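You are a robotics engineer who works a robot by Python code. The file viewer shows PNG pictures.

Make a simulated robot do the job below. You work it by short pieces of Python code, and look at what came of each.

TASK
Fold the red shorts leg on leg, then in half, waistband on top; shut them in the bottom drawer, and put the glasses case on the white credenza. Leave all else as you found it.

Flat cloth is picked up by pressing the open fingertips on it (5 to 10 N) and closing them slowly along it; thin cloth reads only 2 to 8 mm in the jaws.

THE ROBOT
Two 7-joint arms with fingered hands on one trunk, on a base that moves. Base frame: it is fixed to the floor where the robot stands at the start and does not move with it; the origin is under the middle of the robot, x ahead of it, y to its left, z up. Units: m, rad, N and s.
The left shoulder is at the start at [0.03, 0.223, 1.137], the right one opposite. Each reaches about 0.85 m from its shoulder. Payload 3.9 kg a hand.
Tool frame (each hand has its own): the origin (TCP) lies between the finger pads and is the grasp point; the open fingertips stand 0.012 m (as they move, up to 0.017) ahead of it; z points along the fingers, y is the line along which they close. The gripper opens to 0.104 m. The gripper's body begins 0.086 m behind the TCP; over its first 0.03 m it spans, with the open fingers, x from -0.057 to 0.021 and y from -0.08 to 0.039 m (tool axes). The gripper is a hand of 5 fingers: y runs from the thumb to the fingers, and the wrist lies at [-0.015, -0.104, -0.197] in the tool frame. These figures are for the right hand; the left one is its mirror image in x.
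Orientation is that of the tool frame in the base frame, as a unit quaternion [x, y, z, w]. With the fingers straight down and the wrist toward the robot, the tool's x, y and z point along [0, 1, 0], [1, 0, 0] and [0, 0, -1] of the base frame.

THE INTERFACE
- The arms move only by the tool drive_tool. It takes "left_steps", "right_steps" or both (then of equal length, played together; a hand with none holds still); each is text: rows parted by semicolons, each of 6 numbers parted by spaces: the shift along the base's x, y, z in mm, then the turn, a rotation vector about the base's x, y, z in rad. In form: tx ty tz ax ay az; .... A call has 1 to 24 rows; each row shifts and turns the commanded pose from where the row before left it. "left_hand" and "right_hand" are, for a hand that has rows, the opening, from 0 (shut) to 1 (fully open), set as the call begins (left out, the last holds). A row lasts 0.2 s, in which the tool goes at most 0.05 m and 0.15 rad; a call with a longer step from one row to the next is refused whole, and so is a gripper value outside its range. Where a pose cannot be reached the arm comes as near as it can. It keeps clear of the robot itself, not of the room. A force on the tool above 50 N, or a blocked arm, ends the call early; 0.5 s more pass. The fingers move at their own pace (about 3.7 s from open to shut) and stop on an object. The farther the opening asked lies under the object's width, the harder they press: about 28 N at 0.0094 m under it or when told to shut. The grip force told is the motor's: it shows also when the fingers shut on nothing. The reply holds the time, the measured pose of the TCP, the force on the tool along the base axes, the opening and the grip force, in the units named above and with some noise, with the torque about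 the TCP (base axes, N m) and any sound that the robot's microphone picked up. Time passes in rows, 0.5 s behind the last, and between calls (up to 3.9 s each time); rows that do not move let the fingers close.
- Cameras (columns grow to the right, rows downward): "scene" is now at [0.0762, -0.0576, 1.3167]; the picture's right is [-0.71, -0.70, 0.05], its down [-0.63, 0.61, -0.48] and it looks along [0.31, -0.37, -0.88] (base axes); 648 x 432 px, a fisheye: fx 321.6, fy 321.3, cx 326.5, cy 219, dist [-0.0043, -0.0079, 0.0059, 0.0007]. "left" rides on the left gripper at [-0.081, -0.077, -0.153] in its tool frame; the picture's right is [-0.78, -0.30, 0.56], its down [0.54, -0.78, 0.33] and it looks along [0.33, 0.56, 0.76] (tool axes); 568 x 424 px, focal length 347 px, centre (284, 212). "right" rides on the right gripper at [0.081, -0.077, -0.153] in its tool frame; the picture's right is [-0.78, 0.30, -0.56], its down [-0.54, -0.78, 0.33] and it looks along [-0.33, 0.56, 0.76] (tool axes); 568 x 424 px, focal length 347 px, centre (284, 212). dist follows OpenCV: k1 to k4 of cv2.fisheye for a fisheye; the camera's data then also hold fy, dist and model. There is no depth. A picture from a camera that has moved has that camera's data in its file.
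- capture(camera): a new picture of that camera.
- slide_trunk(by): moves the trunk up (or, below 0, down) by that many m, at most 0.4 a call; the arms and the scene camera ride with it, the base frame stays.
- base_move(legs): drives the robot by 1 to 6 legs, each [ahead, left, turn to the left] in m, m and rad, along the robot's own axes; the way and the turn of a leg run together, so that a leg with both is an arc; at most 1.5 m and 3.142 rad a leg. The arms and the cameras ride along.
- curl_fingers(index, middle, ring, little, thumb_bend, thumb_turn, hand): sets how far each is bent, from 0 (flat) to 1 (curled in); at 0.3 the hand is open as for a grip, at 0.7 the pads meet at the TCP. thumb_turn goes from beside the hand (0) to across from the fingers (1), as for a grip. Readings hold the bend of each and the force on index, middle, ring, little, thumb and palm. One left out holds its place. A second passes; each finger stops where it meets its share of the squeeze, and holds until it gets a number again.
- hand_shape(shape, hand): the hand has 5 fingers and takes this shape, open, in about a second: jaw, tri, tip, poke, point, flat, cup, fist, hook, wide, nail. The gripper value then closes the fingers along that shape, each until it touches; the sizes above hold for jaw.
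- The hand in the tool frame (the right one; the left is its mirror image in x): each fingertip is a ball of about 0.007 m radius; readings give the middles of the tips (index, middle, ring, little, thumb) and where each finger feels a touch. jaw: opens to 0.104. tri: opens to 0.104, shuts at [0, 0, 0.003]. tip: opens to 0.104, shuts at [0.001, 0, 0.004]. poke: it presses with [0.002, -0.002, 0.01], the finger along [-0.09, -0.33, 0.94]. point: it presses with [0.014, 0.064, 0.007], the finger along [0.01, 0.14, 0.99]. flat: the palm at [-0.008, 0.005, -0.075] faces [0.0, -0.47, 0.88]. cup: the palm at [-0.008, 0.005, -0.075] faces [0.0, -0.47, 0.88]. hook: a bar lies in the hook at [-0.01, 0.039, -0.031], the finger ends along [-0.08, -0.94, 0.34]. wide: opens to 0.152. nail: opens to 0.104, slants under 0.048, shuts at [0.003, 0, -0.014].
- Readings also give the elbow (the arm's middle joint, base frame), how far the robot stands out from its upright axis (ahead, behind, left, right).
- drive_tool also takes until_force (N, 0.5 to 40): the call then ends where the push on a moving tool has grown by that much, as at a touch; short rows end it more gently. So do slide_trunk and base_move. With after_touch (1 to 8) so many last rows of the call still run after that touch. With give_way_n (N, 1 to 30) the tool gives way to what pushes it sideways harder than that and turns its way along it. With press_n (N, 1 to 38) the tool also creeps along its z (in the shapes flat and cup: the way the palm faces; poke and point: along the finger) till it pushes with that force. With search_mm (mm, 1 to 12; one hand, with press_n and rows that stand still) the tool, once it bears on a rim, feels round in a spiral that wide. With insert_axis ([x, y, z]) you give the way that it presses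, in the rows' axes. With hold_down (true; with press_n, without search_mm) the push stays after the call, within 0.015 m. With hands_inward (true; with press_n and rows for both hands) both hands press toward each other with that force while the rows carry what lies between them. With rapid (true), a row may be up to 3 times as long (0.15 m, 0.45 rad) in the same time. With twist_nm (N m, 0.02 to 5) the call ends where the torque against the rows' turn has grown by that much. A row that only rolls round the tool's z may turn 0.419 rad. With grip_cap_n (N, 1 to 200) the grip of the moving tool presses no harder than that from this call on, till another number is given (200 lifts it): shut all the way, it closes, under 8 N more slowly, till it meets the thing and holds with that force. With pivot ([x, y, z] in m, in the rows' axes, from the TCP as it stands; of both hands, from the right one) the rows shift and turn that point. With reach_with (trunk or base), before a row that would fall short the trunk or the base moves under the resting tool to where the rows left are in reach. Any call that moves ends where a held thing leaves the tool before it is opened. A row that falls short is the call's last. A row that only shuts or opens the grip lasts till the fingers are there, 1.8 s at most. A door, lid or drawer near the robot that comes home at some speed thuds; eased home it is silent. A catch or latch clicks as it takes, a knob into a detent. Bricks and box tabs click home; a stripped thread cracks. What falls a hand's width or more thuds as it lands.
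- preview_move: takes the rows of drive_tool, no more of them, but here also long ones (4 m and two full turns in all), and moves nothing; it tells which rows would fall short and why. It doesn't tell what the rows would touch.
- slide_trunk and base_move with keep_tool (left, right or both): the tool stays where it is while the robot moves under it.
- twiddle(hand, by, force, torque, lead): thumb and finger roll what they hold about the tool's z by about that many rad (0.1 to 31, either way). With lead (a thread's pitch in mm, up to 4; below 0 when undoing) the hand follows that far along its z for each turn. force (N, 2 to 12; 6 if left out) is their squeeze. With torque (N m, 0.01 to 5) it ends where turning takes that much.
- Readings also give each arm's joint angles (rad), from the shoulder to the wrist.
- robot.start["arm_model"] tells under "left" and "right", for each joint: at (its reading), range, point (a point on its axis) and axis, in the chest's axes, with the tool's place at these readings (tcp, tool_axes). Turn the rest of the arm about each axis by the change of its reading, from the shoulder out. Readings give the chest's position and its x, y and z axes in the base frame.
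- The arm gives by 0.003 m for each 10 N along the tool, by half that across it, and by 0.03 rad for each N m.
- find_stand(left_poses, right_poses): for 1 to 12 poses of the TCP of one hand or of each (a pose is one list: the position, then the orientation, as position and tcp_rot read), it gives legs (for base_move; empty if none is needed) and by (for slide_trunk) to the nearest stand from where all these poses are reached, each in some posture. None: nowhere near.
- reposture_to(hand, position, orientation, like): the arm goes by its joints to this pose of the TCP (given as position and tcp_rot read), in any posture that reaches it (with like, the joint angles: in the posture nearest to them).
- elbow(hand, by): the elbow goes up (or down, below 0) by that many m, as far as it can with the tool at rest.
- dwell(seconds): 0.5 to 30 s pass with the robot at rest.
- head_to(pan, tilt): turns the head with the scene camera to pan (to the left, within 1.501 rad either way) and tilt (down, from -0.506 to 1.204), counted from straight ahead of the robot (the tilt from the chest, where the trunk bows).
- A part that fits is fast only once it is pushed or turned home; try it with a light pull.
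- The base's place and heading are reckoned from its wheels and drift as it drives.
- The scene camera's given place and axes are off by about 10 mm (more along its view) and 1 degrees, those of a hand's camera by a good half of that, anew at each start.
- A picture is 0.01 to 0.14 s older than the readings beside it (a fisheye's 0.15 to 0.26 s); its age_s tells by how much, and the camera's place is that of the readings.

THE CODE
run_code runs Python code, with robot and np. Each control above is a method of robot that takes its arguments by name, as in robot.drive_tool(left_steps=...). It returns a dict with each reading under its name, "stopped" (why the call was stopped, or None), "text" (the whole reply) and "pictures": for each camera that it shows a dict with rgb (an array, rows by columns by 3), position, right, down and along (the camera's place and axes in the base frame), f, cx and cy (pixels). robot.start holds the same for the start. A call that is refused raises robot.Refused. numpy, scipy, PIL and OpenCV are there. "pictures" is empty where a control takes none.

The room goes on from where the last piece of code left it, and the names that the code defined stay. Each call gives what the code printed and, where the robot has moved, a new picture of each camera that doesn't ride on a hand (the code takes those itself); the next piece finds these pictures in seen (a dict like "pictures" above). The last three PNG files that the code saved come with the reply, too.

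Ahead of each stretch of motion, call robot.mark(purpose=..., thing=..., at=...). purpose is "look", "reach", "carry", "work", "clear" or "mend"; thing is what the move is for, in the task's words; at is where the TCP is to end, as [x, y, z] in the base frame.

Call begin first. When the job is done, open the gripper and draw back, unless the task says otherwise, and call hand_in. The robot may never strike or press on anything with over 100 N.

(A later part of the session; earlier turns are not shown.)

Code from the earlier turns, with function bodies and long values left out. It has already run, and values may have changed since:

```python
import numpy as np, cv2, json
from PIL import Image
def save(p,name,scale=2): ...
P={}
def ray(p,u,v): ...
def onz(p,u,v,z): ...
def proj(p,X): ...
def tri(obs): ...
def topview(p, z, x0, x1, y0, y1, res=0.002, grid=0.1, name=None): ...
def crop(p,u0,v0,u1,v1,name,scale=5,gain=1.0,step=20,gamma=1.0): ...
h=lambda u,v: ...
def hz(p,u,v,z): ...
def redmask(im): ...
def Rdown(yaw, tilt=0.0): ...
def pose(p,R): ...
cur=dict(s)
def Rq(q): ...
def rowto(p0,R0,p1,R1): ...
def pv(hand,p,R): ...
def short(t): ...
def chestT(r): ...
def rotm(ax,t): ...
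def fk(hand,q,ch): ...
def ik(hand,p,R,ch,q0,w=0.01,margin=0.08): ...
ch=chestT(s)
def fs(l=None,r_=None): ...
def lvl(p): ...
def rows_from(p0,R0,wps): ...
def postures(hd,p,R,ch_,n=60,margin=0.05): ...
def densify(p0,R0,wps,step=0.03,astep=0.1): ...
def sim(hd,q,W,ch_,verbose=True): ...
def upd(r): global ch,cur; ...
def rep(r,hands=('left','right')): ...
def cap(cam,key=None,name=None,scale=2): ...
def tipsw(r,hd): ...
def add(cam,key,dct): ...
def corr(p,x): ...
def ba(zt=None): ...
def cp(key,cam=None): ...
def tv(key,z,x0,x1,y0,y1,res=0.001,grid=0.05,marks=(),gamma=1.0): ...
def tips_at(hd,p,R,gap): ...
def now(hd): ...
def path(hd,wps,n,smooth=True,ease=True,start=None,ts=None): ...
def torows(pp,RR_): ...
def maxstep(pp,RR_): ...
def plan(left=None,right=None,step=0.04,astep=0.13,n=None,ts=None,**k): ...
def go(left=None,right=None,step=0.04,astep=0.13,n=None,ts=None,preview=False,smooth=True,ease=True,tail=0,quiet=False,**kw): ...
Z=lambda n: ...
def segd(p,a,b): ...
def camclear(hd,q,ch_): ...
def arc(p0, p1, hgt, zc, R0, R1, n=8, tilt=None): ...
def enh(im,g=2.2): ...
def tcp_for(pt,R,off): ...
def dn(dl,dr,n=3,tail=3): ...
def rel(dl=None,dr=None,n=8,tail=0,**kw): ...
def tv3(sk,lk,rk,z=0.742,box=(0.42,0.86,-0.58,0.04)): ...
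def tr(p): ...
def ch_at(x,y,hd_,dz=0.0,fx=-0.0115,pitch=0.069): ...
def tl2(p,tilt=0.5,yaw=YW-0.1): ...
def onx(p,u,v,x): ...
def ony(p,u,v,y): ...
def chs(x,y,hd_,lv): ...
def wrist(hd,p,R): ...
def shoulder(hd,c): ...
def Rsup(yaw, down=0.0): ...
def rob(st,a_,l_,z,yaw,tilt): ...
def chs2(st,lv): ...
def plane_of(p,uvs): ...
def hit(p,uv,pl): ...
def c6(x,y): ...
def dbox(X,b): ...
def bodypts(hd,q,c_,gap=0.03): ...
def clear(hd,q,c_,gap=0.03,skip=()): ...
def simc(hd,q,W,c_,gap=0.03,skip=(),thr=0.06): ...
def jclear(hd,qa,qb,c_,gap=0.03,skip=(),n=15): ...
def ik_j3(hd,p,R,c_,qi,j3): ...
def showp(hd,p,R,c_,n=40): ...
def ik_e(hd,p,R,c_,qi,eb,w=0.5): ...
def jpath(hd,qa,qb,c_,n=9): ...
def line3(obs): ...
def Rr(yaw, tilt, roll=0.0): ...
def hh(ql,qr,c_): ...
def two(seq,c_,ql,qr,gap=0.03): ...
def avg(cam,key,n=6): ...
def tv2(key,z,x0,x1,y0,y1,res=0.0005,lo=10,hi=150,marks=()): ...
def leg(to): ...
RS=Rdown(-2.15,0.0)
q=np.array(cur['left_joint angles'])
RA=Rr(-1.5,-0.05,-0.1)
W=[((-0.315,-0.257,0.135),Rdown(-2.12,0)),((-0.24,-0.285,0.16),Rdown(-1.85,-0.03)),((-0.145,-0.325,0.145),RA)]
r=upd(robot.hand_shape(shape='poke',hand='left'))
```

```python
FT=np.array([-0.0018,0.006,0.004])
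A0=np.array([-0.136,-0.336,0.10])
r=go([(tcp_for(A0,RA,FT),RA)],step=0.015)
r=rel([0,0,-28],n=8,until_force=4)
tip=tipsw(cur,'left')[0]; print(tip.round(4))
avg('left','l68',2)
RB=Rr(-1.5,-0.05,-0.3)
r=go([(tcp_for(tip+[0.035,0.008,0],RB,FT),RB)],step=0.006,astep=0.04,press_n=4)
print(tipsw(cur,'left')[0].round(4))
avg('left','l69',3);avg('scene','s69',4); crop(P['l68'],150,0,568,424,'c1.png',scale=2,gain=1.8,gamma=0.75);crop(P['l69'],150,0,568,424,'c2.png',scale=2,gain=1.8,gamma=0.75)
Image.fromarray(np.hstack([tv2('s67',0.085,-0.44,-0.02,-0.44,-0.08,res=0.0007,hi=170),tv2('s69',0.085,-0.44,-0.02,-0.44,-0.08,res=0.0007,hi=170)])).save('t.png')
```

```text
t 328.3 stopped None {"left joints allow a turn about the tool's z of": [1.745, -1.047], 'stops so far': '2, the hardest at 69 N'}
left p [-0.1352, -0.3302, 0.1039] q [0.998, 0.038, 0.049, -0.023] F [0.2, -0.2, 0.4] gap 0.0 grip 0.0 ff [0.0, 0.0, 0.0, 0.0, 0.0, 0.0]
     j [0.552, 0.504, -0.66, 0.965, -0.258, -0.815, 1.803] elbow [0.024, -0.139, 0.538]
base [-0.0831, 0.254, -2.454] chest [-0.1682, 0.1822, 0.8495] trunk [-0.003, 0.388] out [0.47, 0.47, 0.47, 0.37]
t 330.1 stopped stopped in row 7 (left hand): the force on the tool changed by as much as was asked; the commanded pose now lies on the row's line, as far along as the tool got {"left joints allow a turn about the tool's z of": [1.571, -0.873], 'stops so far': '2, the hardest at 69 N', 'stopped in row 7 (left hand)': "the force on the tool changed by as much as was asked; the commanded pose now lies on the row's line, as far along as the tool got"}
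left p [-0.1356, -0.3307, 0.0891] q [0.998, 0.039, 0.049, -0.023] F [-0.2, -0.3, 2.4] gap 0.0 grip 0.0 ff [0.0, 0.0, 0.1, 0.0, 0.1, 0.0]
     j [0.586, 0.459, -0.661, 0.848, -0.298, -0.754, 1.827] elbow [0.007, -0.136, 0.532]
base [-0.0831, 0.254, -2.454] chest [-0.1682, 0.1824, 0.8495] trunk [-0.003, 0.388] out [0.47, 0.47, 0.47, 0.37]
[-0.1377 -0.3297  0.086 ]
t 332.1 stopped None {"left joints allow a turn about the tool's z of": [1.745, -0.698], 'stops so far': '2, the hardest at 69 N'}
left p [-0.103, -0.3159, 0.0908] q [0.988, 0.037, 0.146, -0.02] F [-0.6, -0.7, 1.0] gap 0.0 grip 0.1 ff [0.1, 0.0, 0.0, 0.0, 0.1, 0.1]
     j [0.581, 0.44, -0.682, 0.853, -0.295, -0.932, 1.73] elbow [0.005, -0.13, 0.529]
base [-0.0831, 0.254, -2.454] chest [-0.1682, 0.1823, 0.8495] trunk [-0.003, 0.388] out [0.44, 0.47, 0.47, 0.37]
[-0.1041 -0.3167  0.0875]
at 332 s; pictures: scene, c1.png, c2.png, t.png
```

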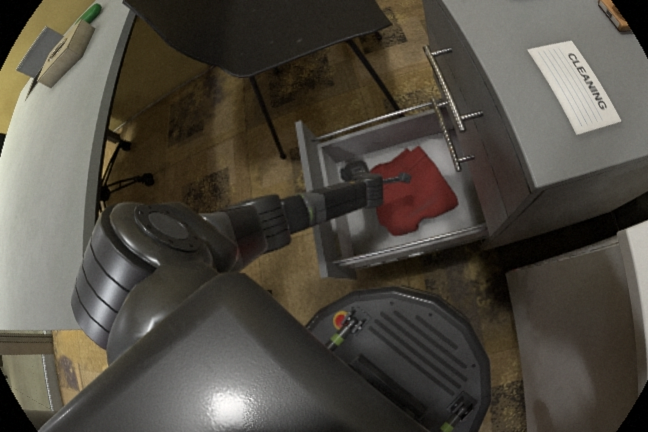

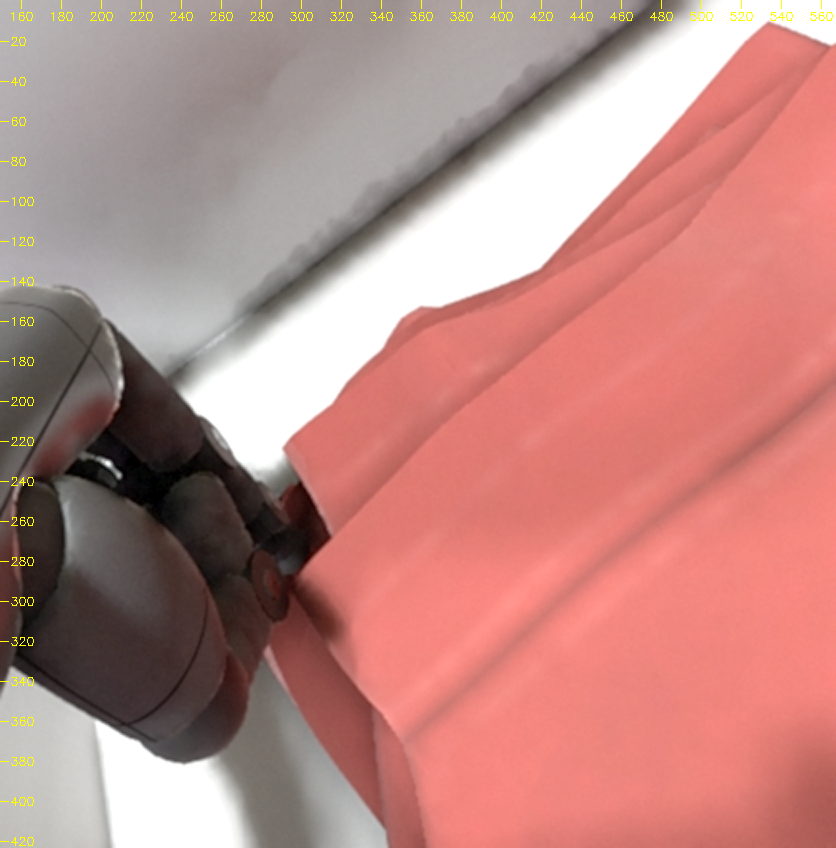

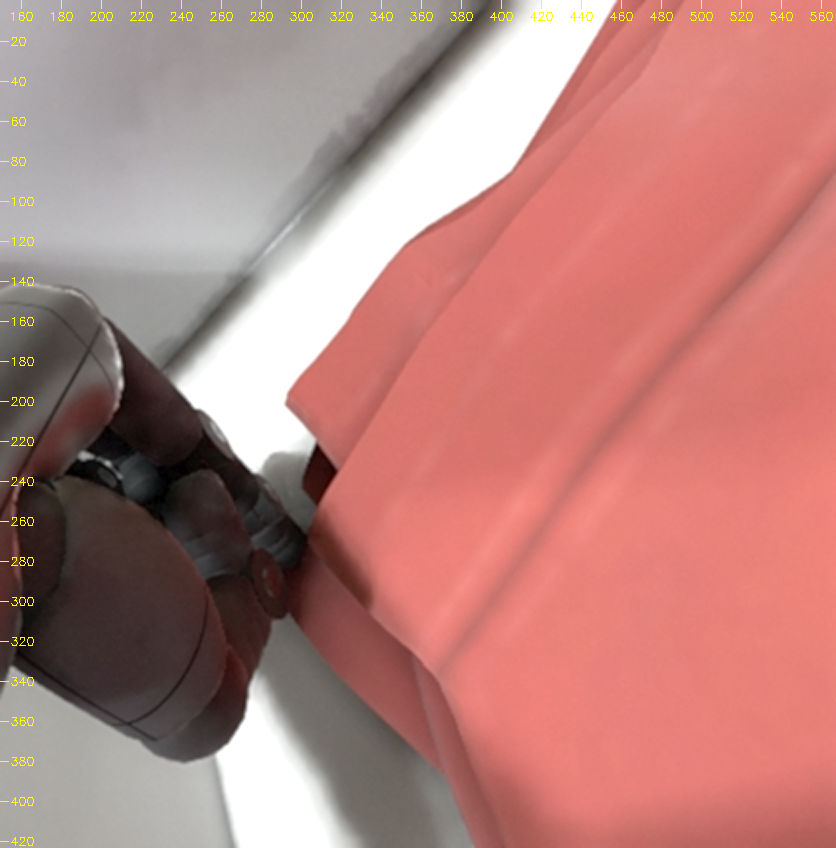

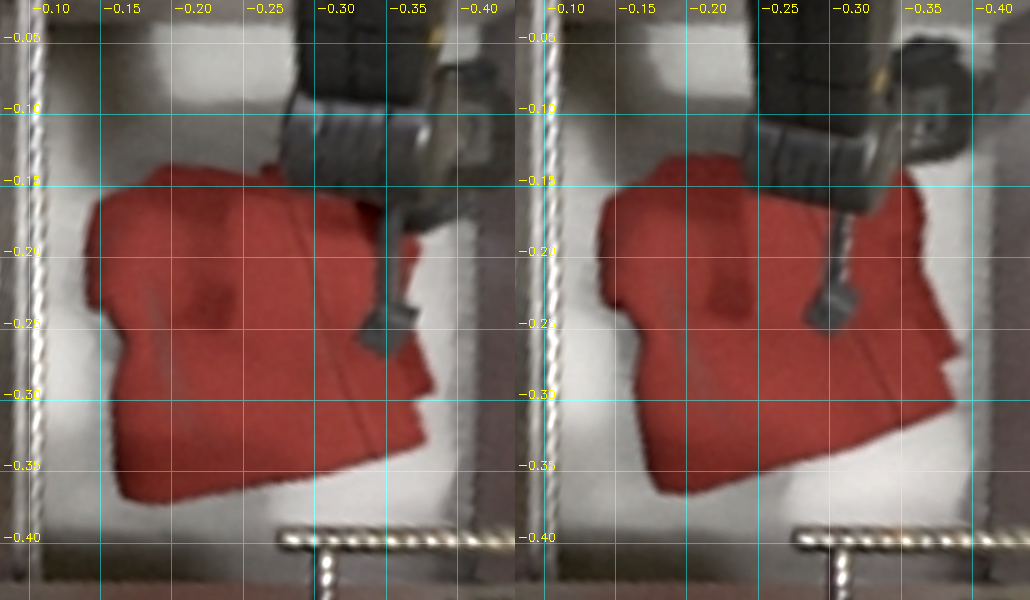

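```python
def reach(hd,p,R,c_):
    q=np.zeros(7); sh=fk(hd,np.array([0.8,0.1,0,0.8,0,0,0]),c_)[2][1]; sg=1 if hd=='left' else -1
    return np.linalg.norm(np.array(p)+R@np.array([sg*0.015,-0.104,-0.197])-sh)
print('now',reach('left',*now('left'),ch), cur['left_joint angles'][3])
Ls=[((-0.103,-0.315,0.09),Rr(-1.5,0.0,-0.05)),((-0.085,-0.305,0.09),Rr(-1.5,0.0,-0.3))]
Rs=[((-0.27,-0.265,0.092),Rr(-1.45,0.0,0.0)),((-0.32,-0.255,0.092),Rr(-1.45,0.0,0.0))]
for bx in(-0.06,-0.09,-0.12,-0.14):
    for th in(-1.6,-1.7,-1.8,-1.9,-2.0):
        c_=chs2((bx,0.245,th),-0.25)
        print(bx,th,[round(reach('left',*w,c_),3) for w in Ls],[round(reach('right',*w,c_),3) for w in Rs])
print(fs([pose(*w) for w in Ls],[pose(*w) for w in Rs]))
p=cp('s69'); print('base nose',[hz(p,u,v,z).round(3) for u,v in[(780,572),(700,583),(870,590)] for z in(0.25,)], 'drawer corner',hz(p,645,553,0.3).round(3),hz(p,712,557,0.04).round(3))
```

```text
now 0.5902954754796986 0.853
-0.06 -1.6 [np.float64(0.673), np.float64(0.687)] [np.float64(0.601), np.float64(0.6)]
-0.06 -1.7 [np.float64(0.657), np.float64(0.671)] [np.float64(0.611), np.float64(0.609)]
-0.06 -1.8 [np.float64(0.642), np.float64(0.655)] [np.float64(0.623), np.float64(0.619)]
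-0.06 -1.9 [np.float64(0.628), np.float64(0.641)] [np.float64(0.636), np.float64(0.632)]
-0.06 -2.0 [np.float64(0.615), np.float64(0.628)] [np.float64(0.651), np.float64(0.645)]
-0.09 -1.6 [np.float64(0.661), np.float64(0.674)] [np.float64(0.601), np.float64(0.597)]
-0.09 -1.7 [np.float64(0.646), np.float64(0.659)] [np.float64(0.612), np.float64(0.607)]
-0.09 -1.8 [np.float64(0.632), np.float64(0.644)] [np.float64(0.624), np.float64(0.618)]
-0.09 -1.9 [np.float64(0.619), np.float64(0.63)] [np.float64(0.638), np.float64(0.631)]
-0.09 -2.0 [np.float64(0.607), np.float64(0.618)] [np.float64(0.653), np.float64(0.645)]
-0.12 -1.6 [np.float64(0.651), np.float64(0.663)] [np.float64(0.603), np.float64(0.597)]
-0.12 -1.7 [np.float64(0.637), np.float64(0.648)] [np.float64(0.614), np.float64(0.607)]
-0.12 -1.8 [np.float64(0.623), np.float64(0.634)] [np.float64(0.627), np.float64(0.619)]
-0.12 -1.9 [np.float64(0.611), np.float64(0.621)] [np.float64(0.641), np.float64(0.632)]
-0.12 -2.0 [np.float64(0.6), np.float64(0.609)] [np.float64(0.656), np.float64(0.646)]
-0.14 -1.6 [np.float64(0.645), np.float64(0.656)] [np.float64(0.605), np.float64(0.597)]
-0.14 -1.7 [np.float64(0.631), np.float64(0.641)] [np.float64(0.617), np.float64(0.607)]
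-0.14 -1.8 [np.float64(0.618), np.float64(0.628)] [np.float64(0.63), np.float64(0.62)]
-0.14 -1.9 [np.float64(0.606), np.float64(0.615)] [np.float64(0.644), np.float64(0.633)]
-0.14 -2.0 [np.float64(0.596), np.float64(0.604)] [np.float64(0.659), np.float64(0.647)]
legs: None by: None
base nose [array([-0.147,  0.002,  0.25 ]), array([-0.05 , -0.005,  0.25 ]), array([-0.243,  0.046,  0.25 ])] drawer corner [-0.007 -0.049  0.3  ] [-0.016 -0.05   0.04 ]
at 332 s; pictures: scene
```

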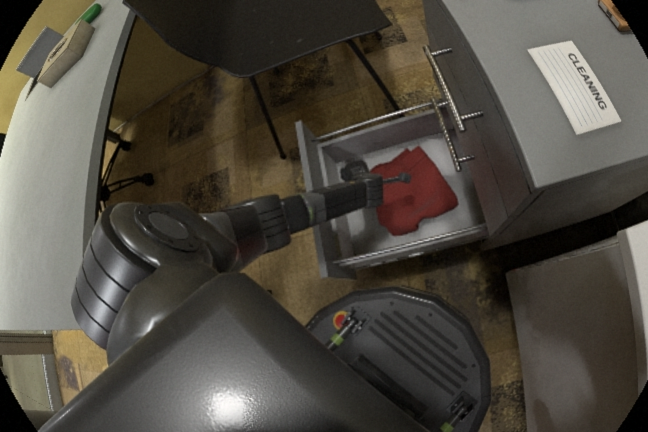

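```python
import inspect
print(list(P.keys())[-30:])
print(now('left'))
```

```text
['l54', 's54', 'l55', 's55', 'l56', 's56', 'l57', 's57', 'l58', 's58', 'l59', 's59', 'l60', 's60', 'l61', 's61', 'l62', 's62', 'l63', 'l64', 's64', 'l65', 's65', 'l66', 's66', 'l67', 's67', 'l68', 'l69', 's69']
(array([-0.103 , -0.3159,  0.0908]), array([[ 0.9546,  0.079 ,  0.2872],
       [ 0.0673, -0.9965,  0.0504],
       [ 0.2902, -0.0287, -0.9565]]))
at 332 s; pictures: none, as the robot has not moved
```

```python
avg('scene','s70',6); avg('left','l70',6)
save(P['s70'],'a.png',2); save(P['l70'],'b.png',2)
im=tv2('s70',0.085,-0.47,0.02,-0.47,-0.03,res=0.0006)
Image.fromarray(im).save('c.png')
print(cur.keys())
```

```text
dict_keys(['stopped', 'text', 'time', 'left_position', 'left_tcp_rot', 'left_force', 'left_wrist_torque', 'left_finger_gap', 'left_gripper_force', 'left_shape', 'left_bend', 'left_finger forces', 'left_fingertips', 'left_joint angles', 'left_elbow', 'right_position', 'right_tcp_rot', 'right_force', 'right_wrist_torque', 'right_finger_gap', 'right_gripper_force', 'right_shape', 'right_bend', 'right_finger forces', 'right_fingertips', 'right_joint angles', 'right_elbow', 'trunk travel left (down, up)', 'robot x, y, heading', 'stands out', 'chest position', 'chest axes', 'head pan, tilt', 'pictures', 'arm_model', "left joints allow a turn about the tool's z of", "right joints allow a turn about the tool's z of", 'left_mean force', 'right_mean force', 'stops so far', 'stopped in row 10 (right hand)', 'stopped in row 20 (right hand)', 'left_touch', 'stopped in row 7 (left hand)', 'left hand out of reach, approached as far as the arm can'])
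at 332 s; pictures: a.png, b.png, c.png
```

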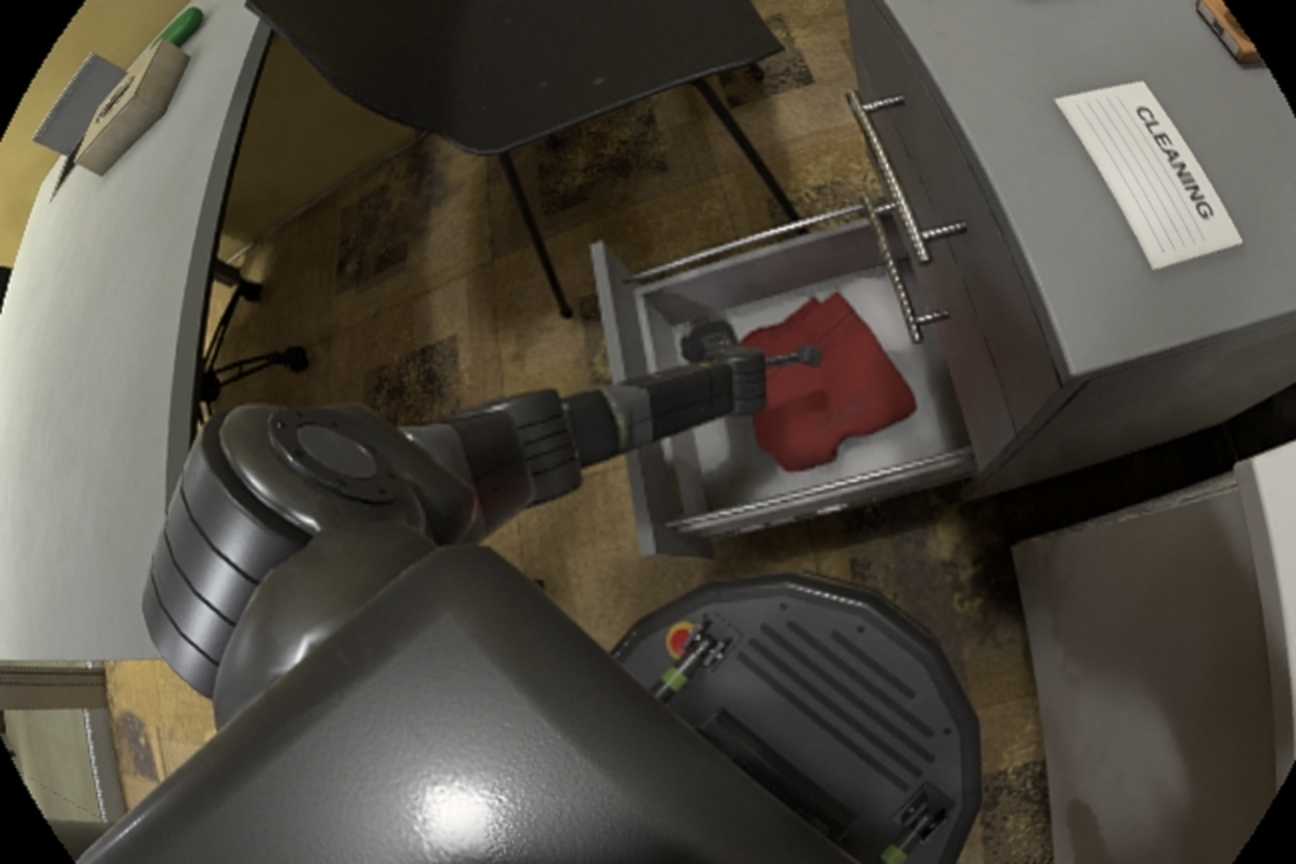

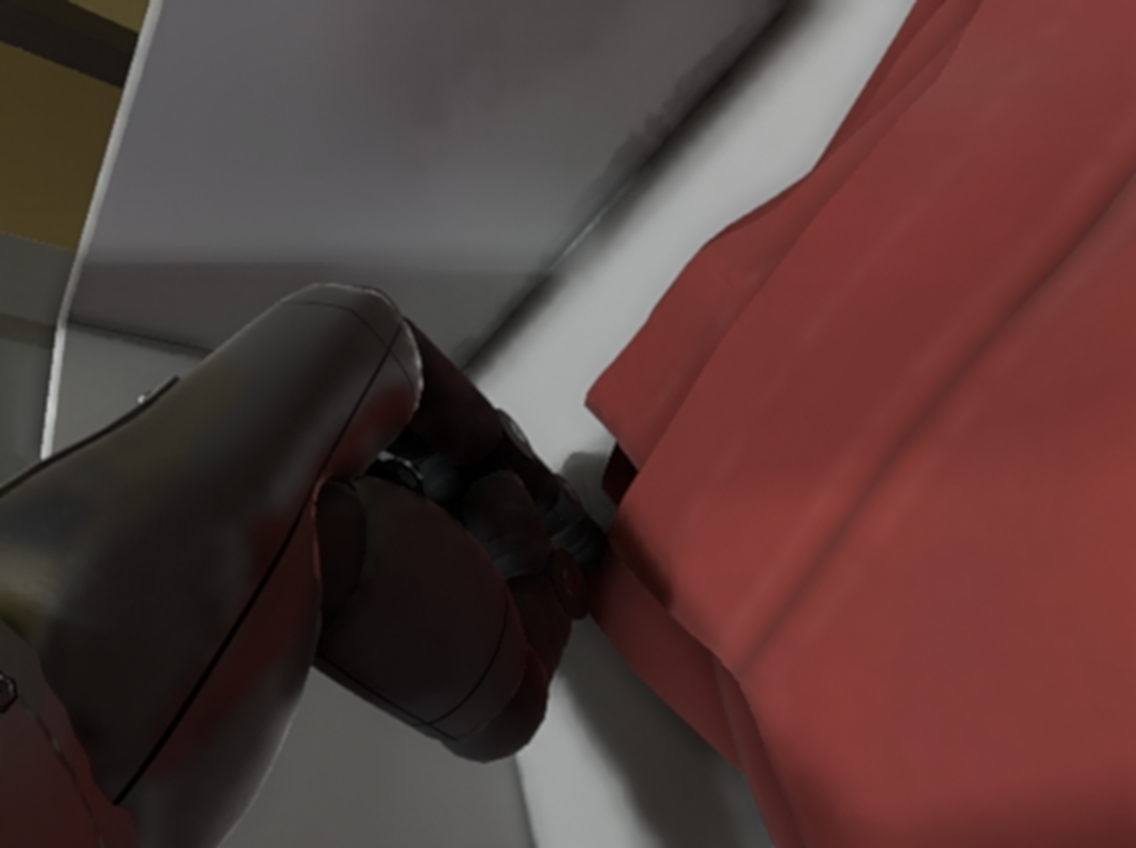

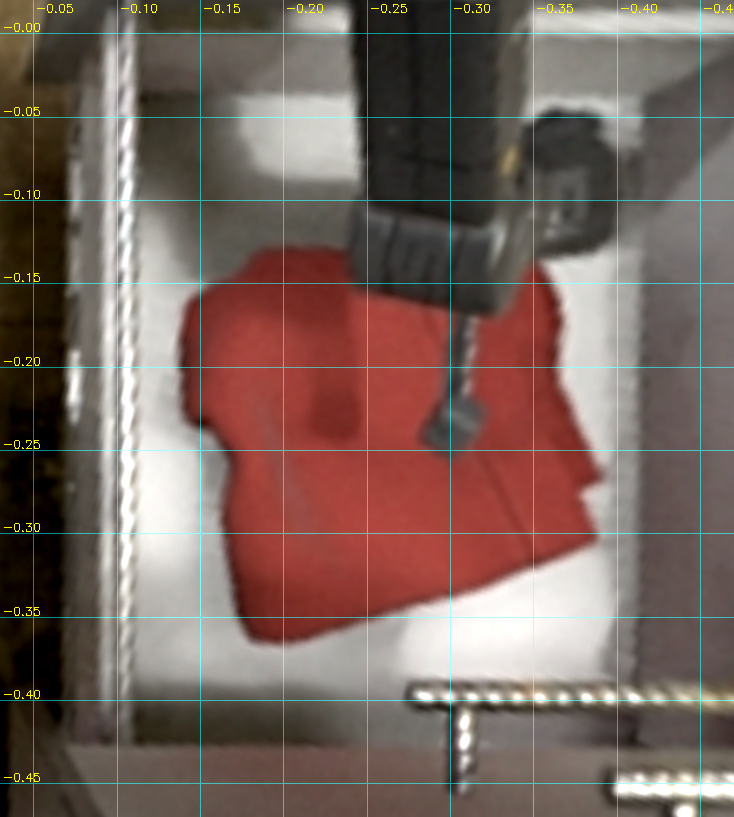

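```python
ims=[]
for k in ['a','s8','s18','s30']:
    try:
        im=tv(k,0.735,0.2,0.85,-0.75,0.05,res=0.0012)
        cv2.putText(im,k,(10,40),0,1,(255,255,255),2); ims.append(im)
    except Exception as e: print(k,e)
Image.fromarray(np.vstack([np.hstack(ims[:2]),np.hstack(ims[2:4])])).save('a.png')
ims=[]
for k in ['s60','s62','s64','s66','s67','s69']:
    im=tv2(k,0.085,-0.47,0.02,-0.47,-0.03,res=0.001)
    cv2.putText(im,k,(10,40),0,1,(255,255,255),2); ims.append(im)
Image.fromarray(np.vstack([np.hstack(ims[:3]),np.hstack(ims[3:6])])).save('b.png')
```

```text
at 332 s; pictures: a.png, b.png
```

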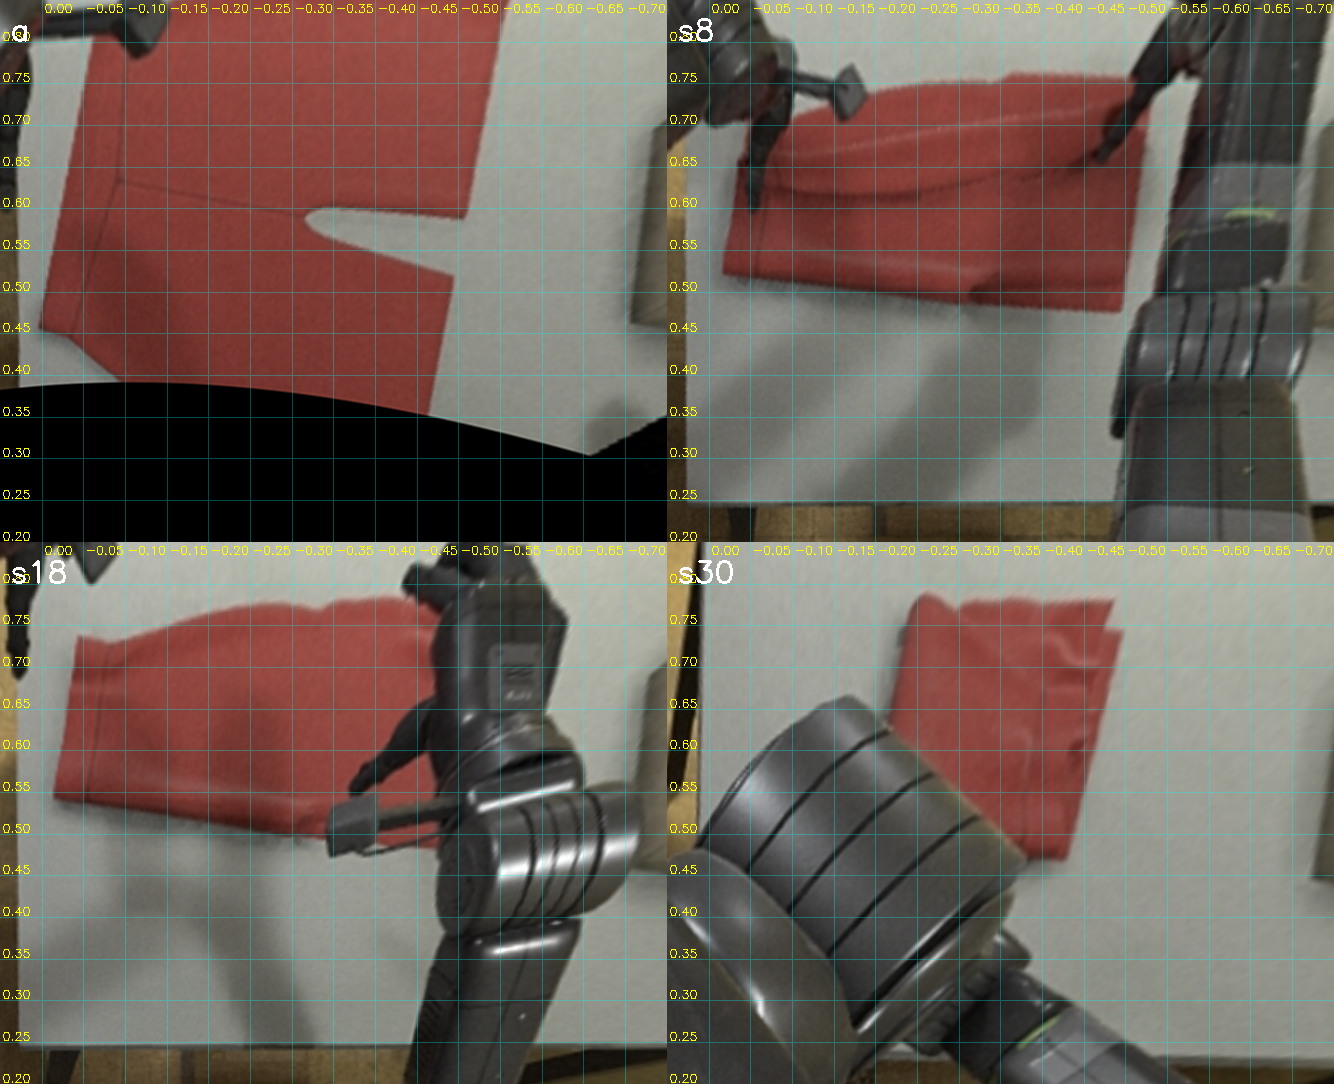

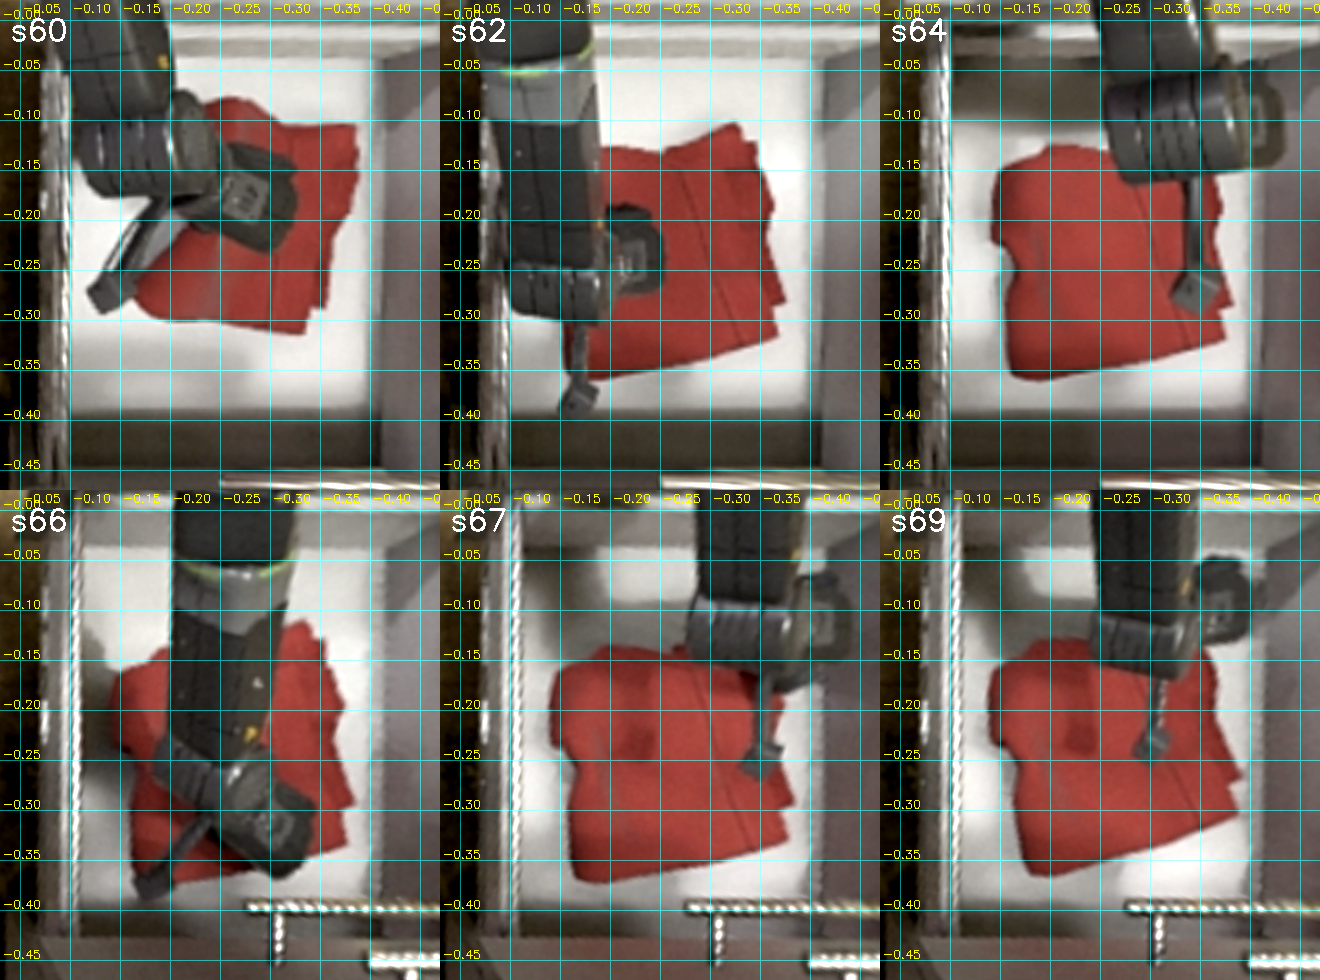

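```python
def sheet(keys,name,cols=3,g=0.7):
    ims=[]
    for k in keys:
        a=np.asarray(P[k]['rgb']).astype(np.float32); a=(255*(a/255)**g).astype(np.uint8).copy()
        cv2.putText(a,k,(10,30),0,1,(255,255,0),2); ims.append(a)
    while len(ims)%cols: ims.append(np.zeros_like(ims[0]))
    Image.fromarray(np.vstack([np.hstack(ims[i:i+cols]) for i in range(0,len(ims),cols)])).save(name)
sheet(['l60','l61','l62','l63','l64','l65','l66','l67','l68'],'a.png')
sheet(['l46','l47','l48','l49','l50','l51','l52','l53','l54','l55','l56','l57'],'b.png')
sheet(['s47','s48','s49','s50','s53','s54','s55','s56','s57','s58','s59','s61'],'c.png')
```

```text
at 332 s; pictures: a.png, b.png, c.png
```

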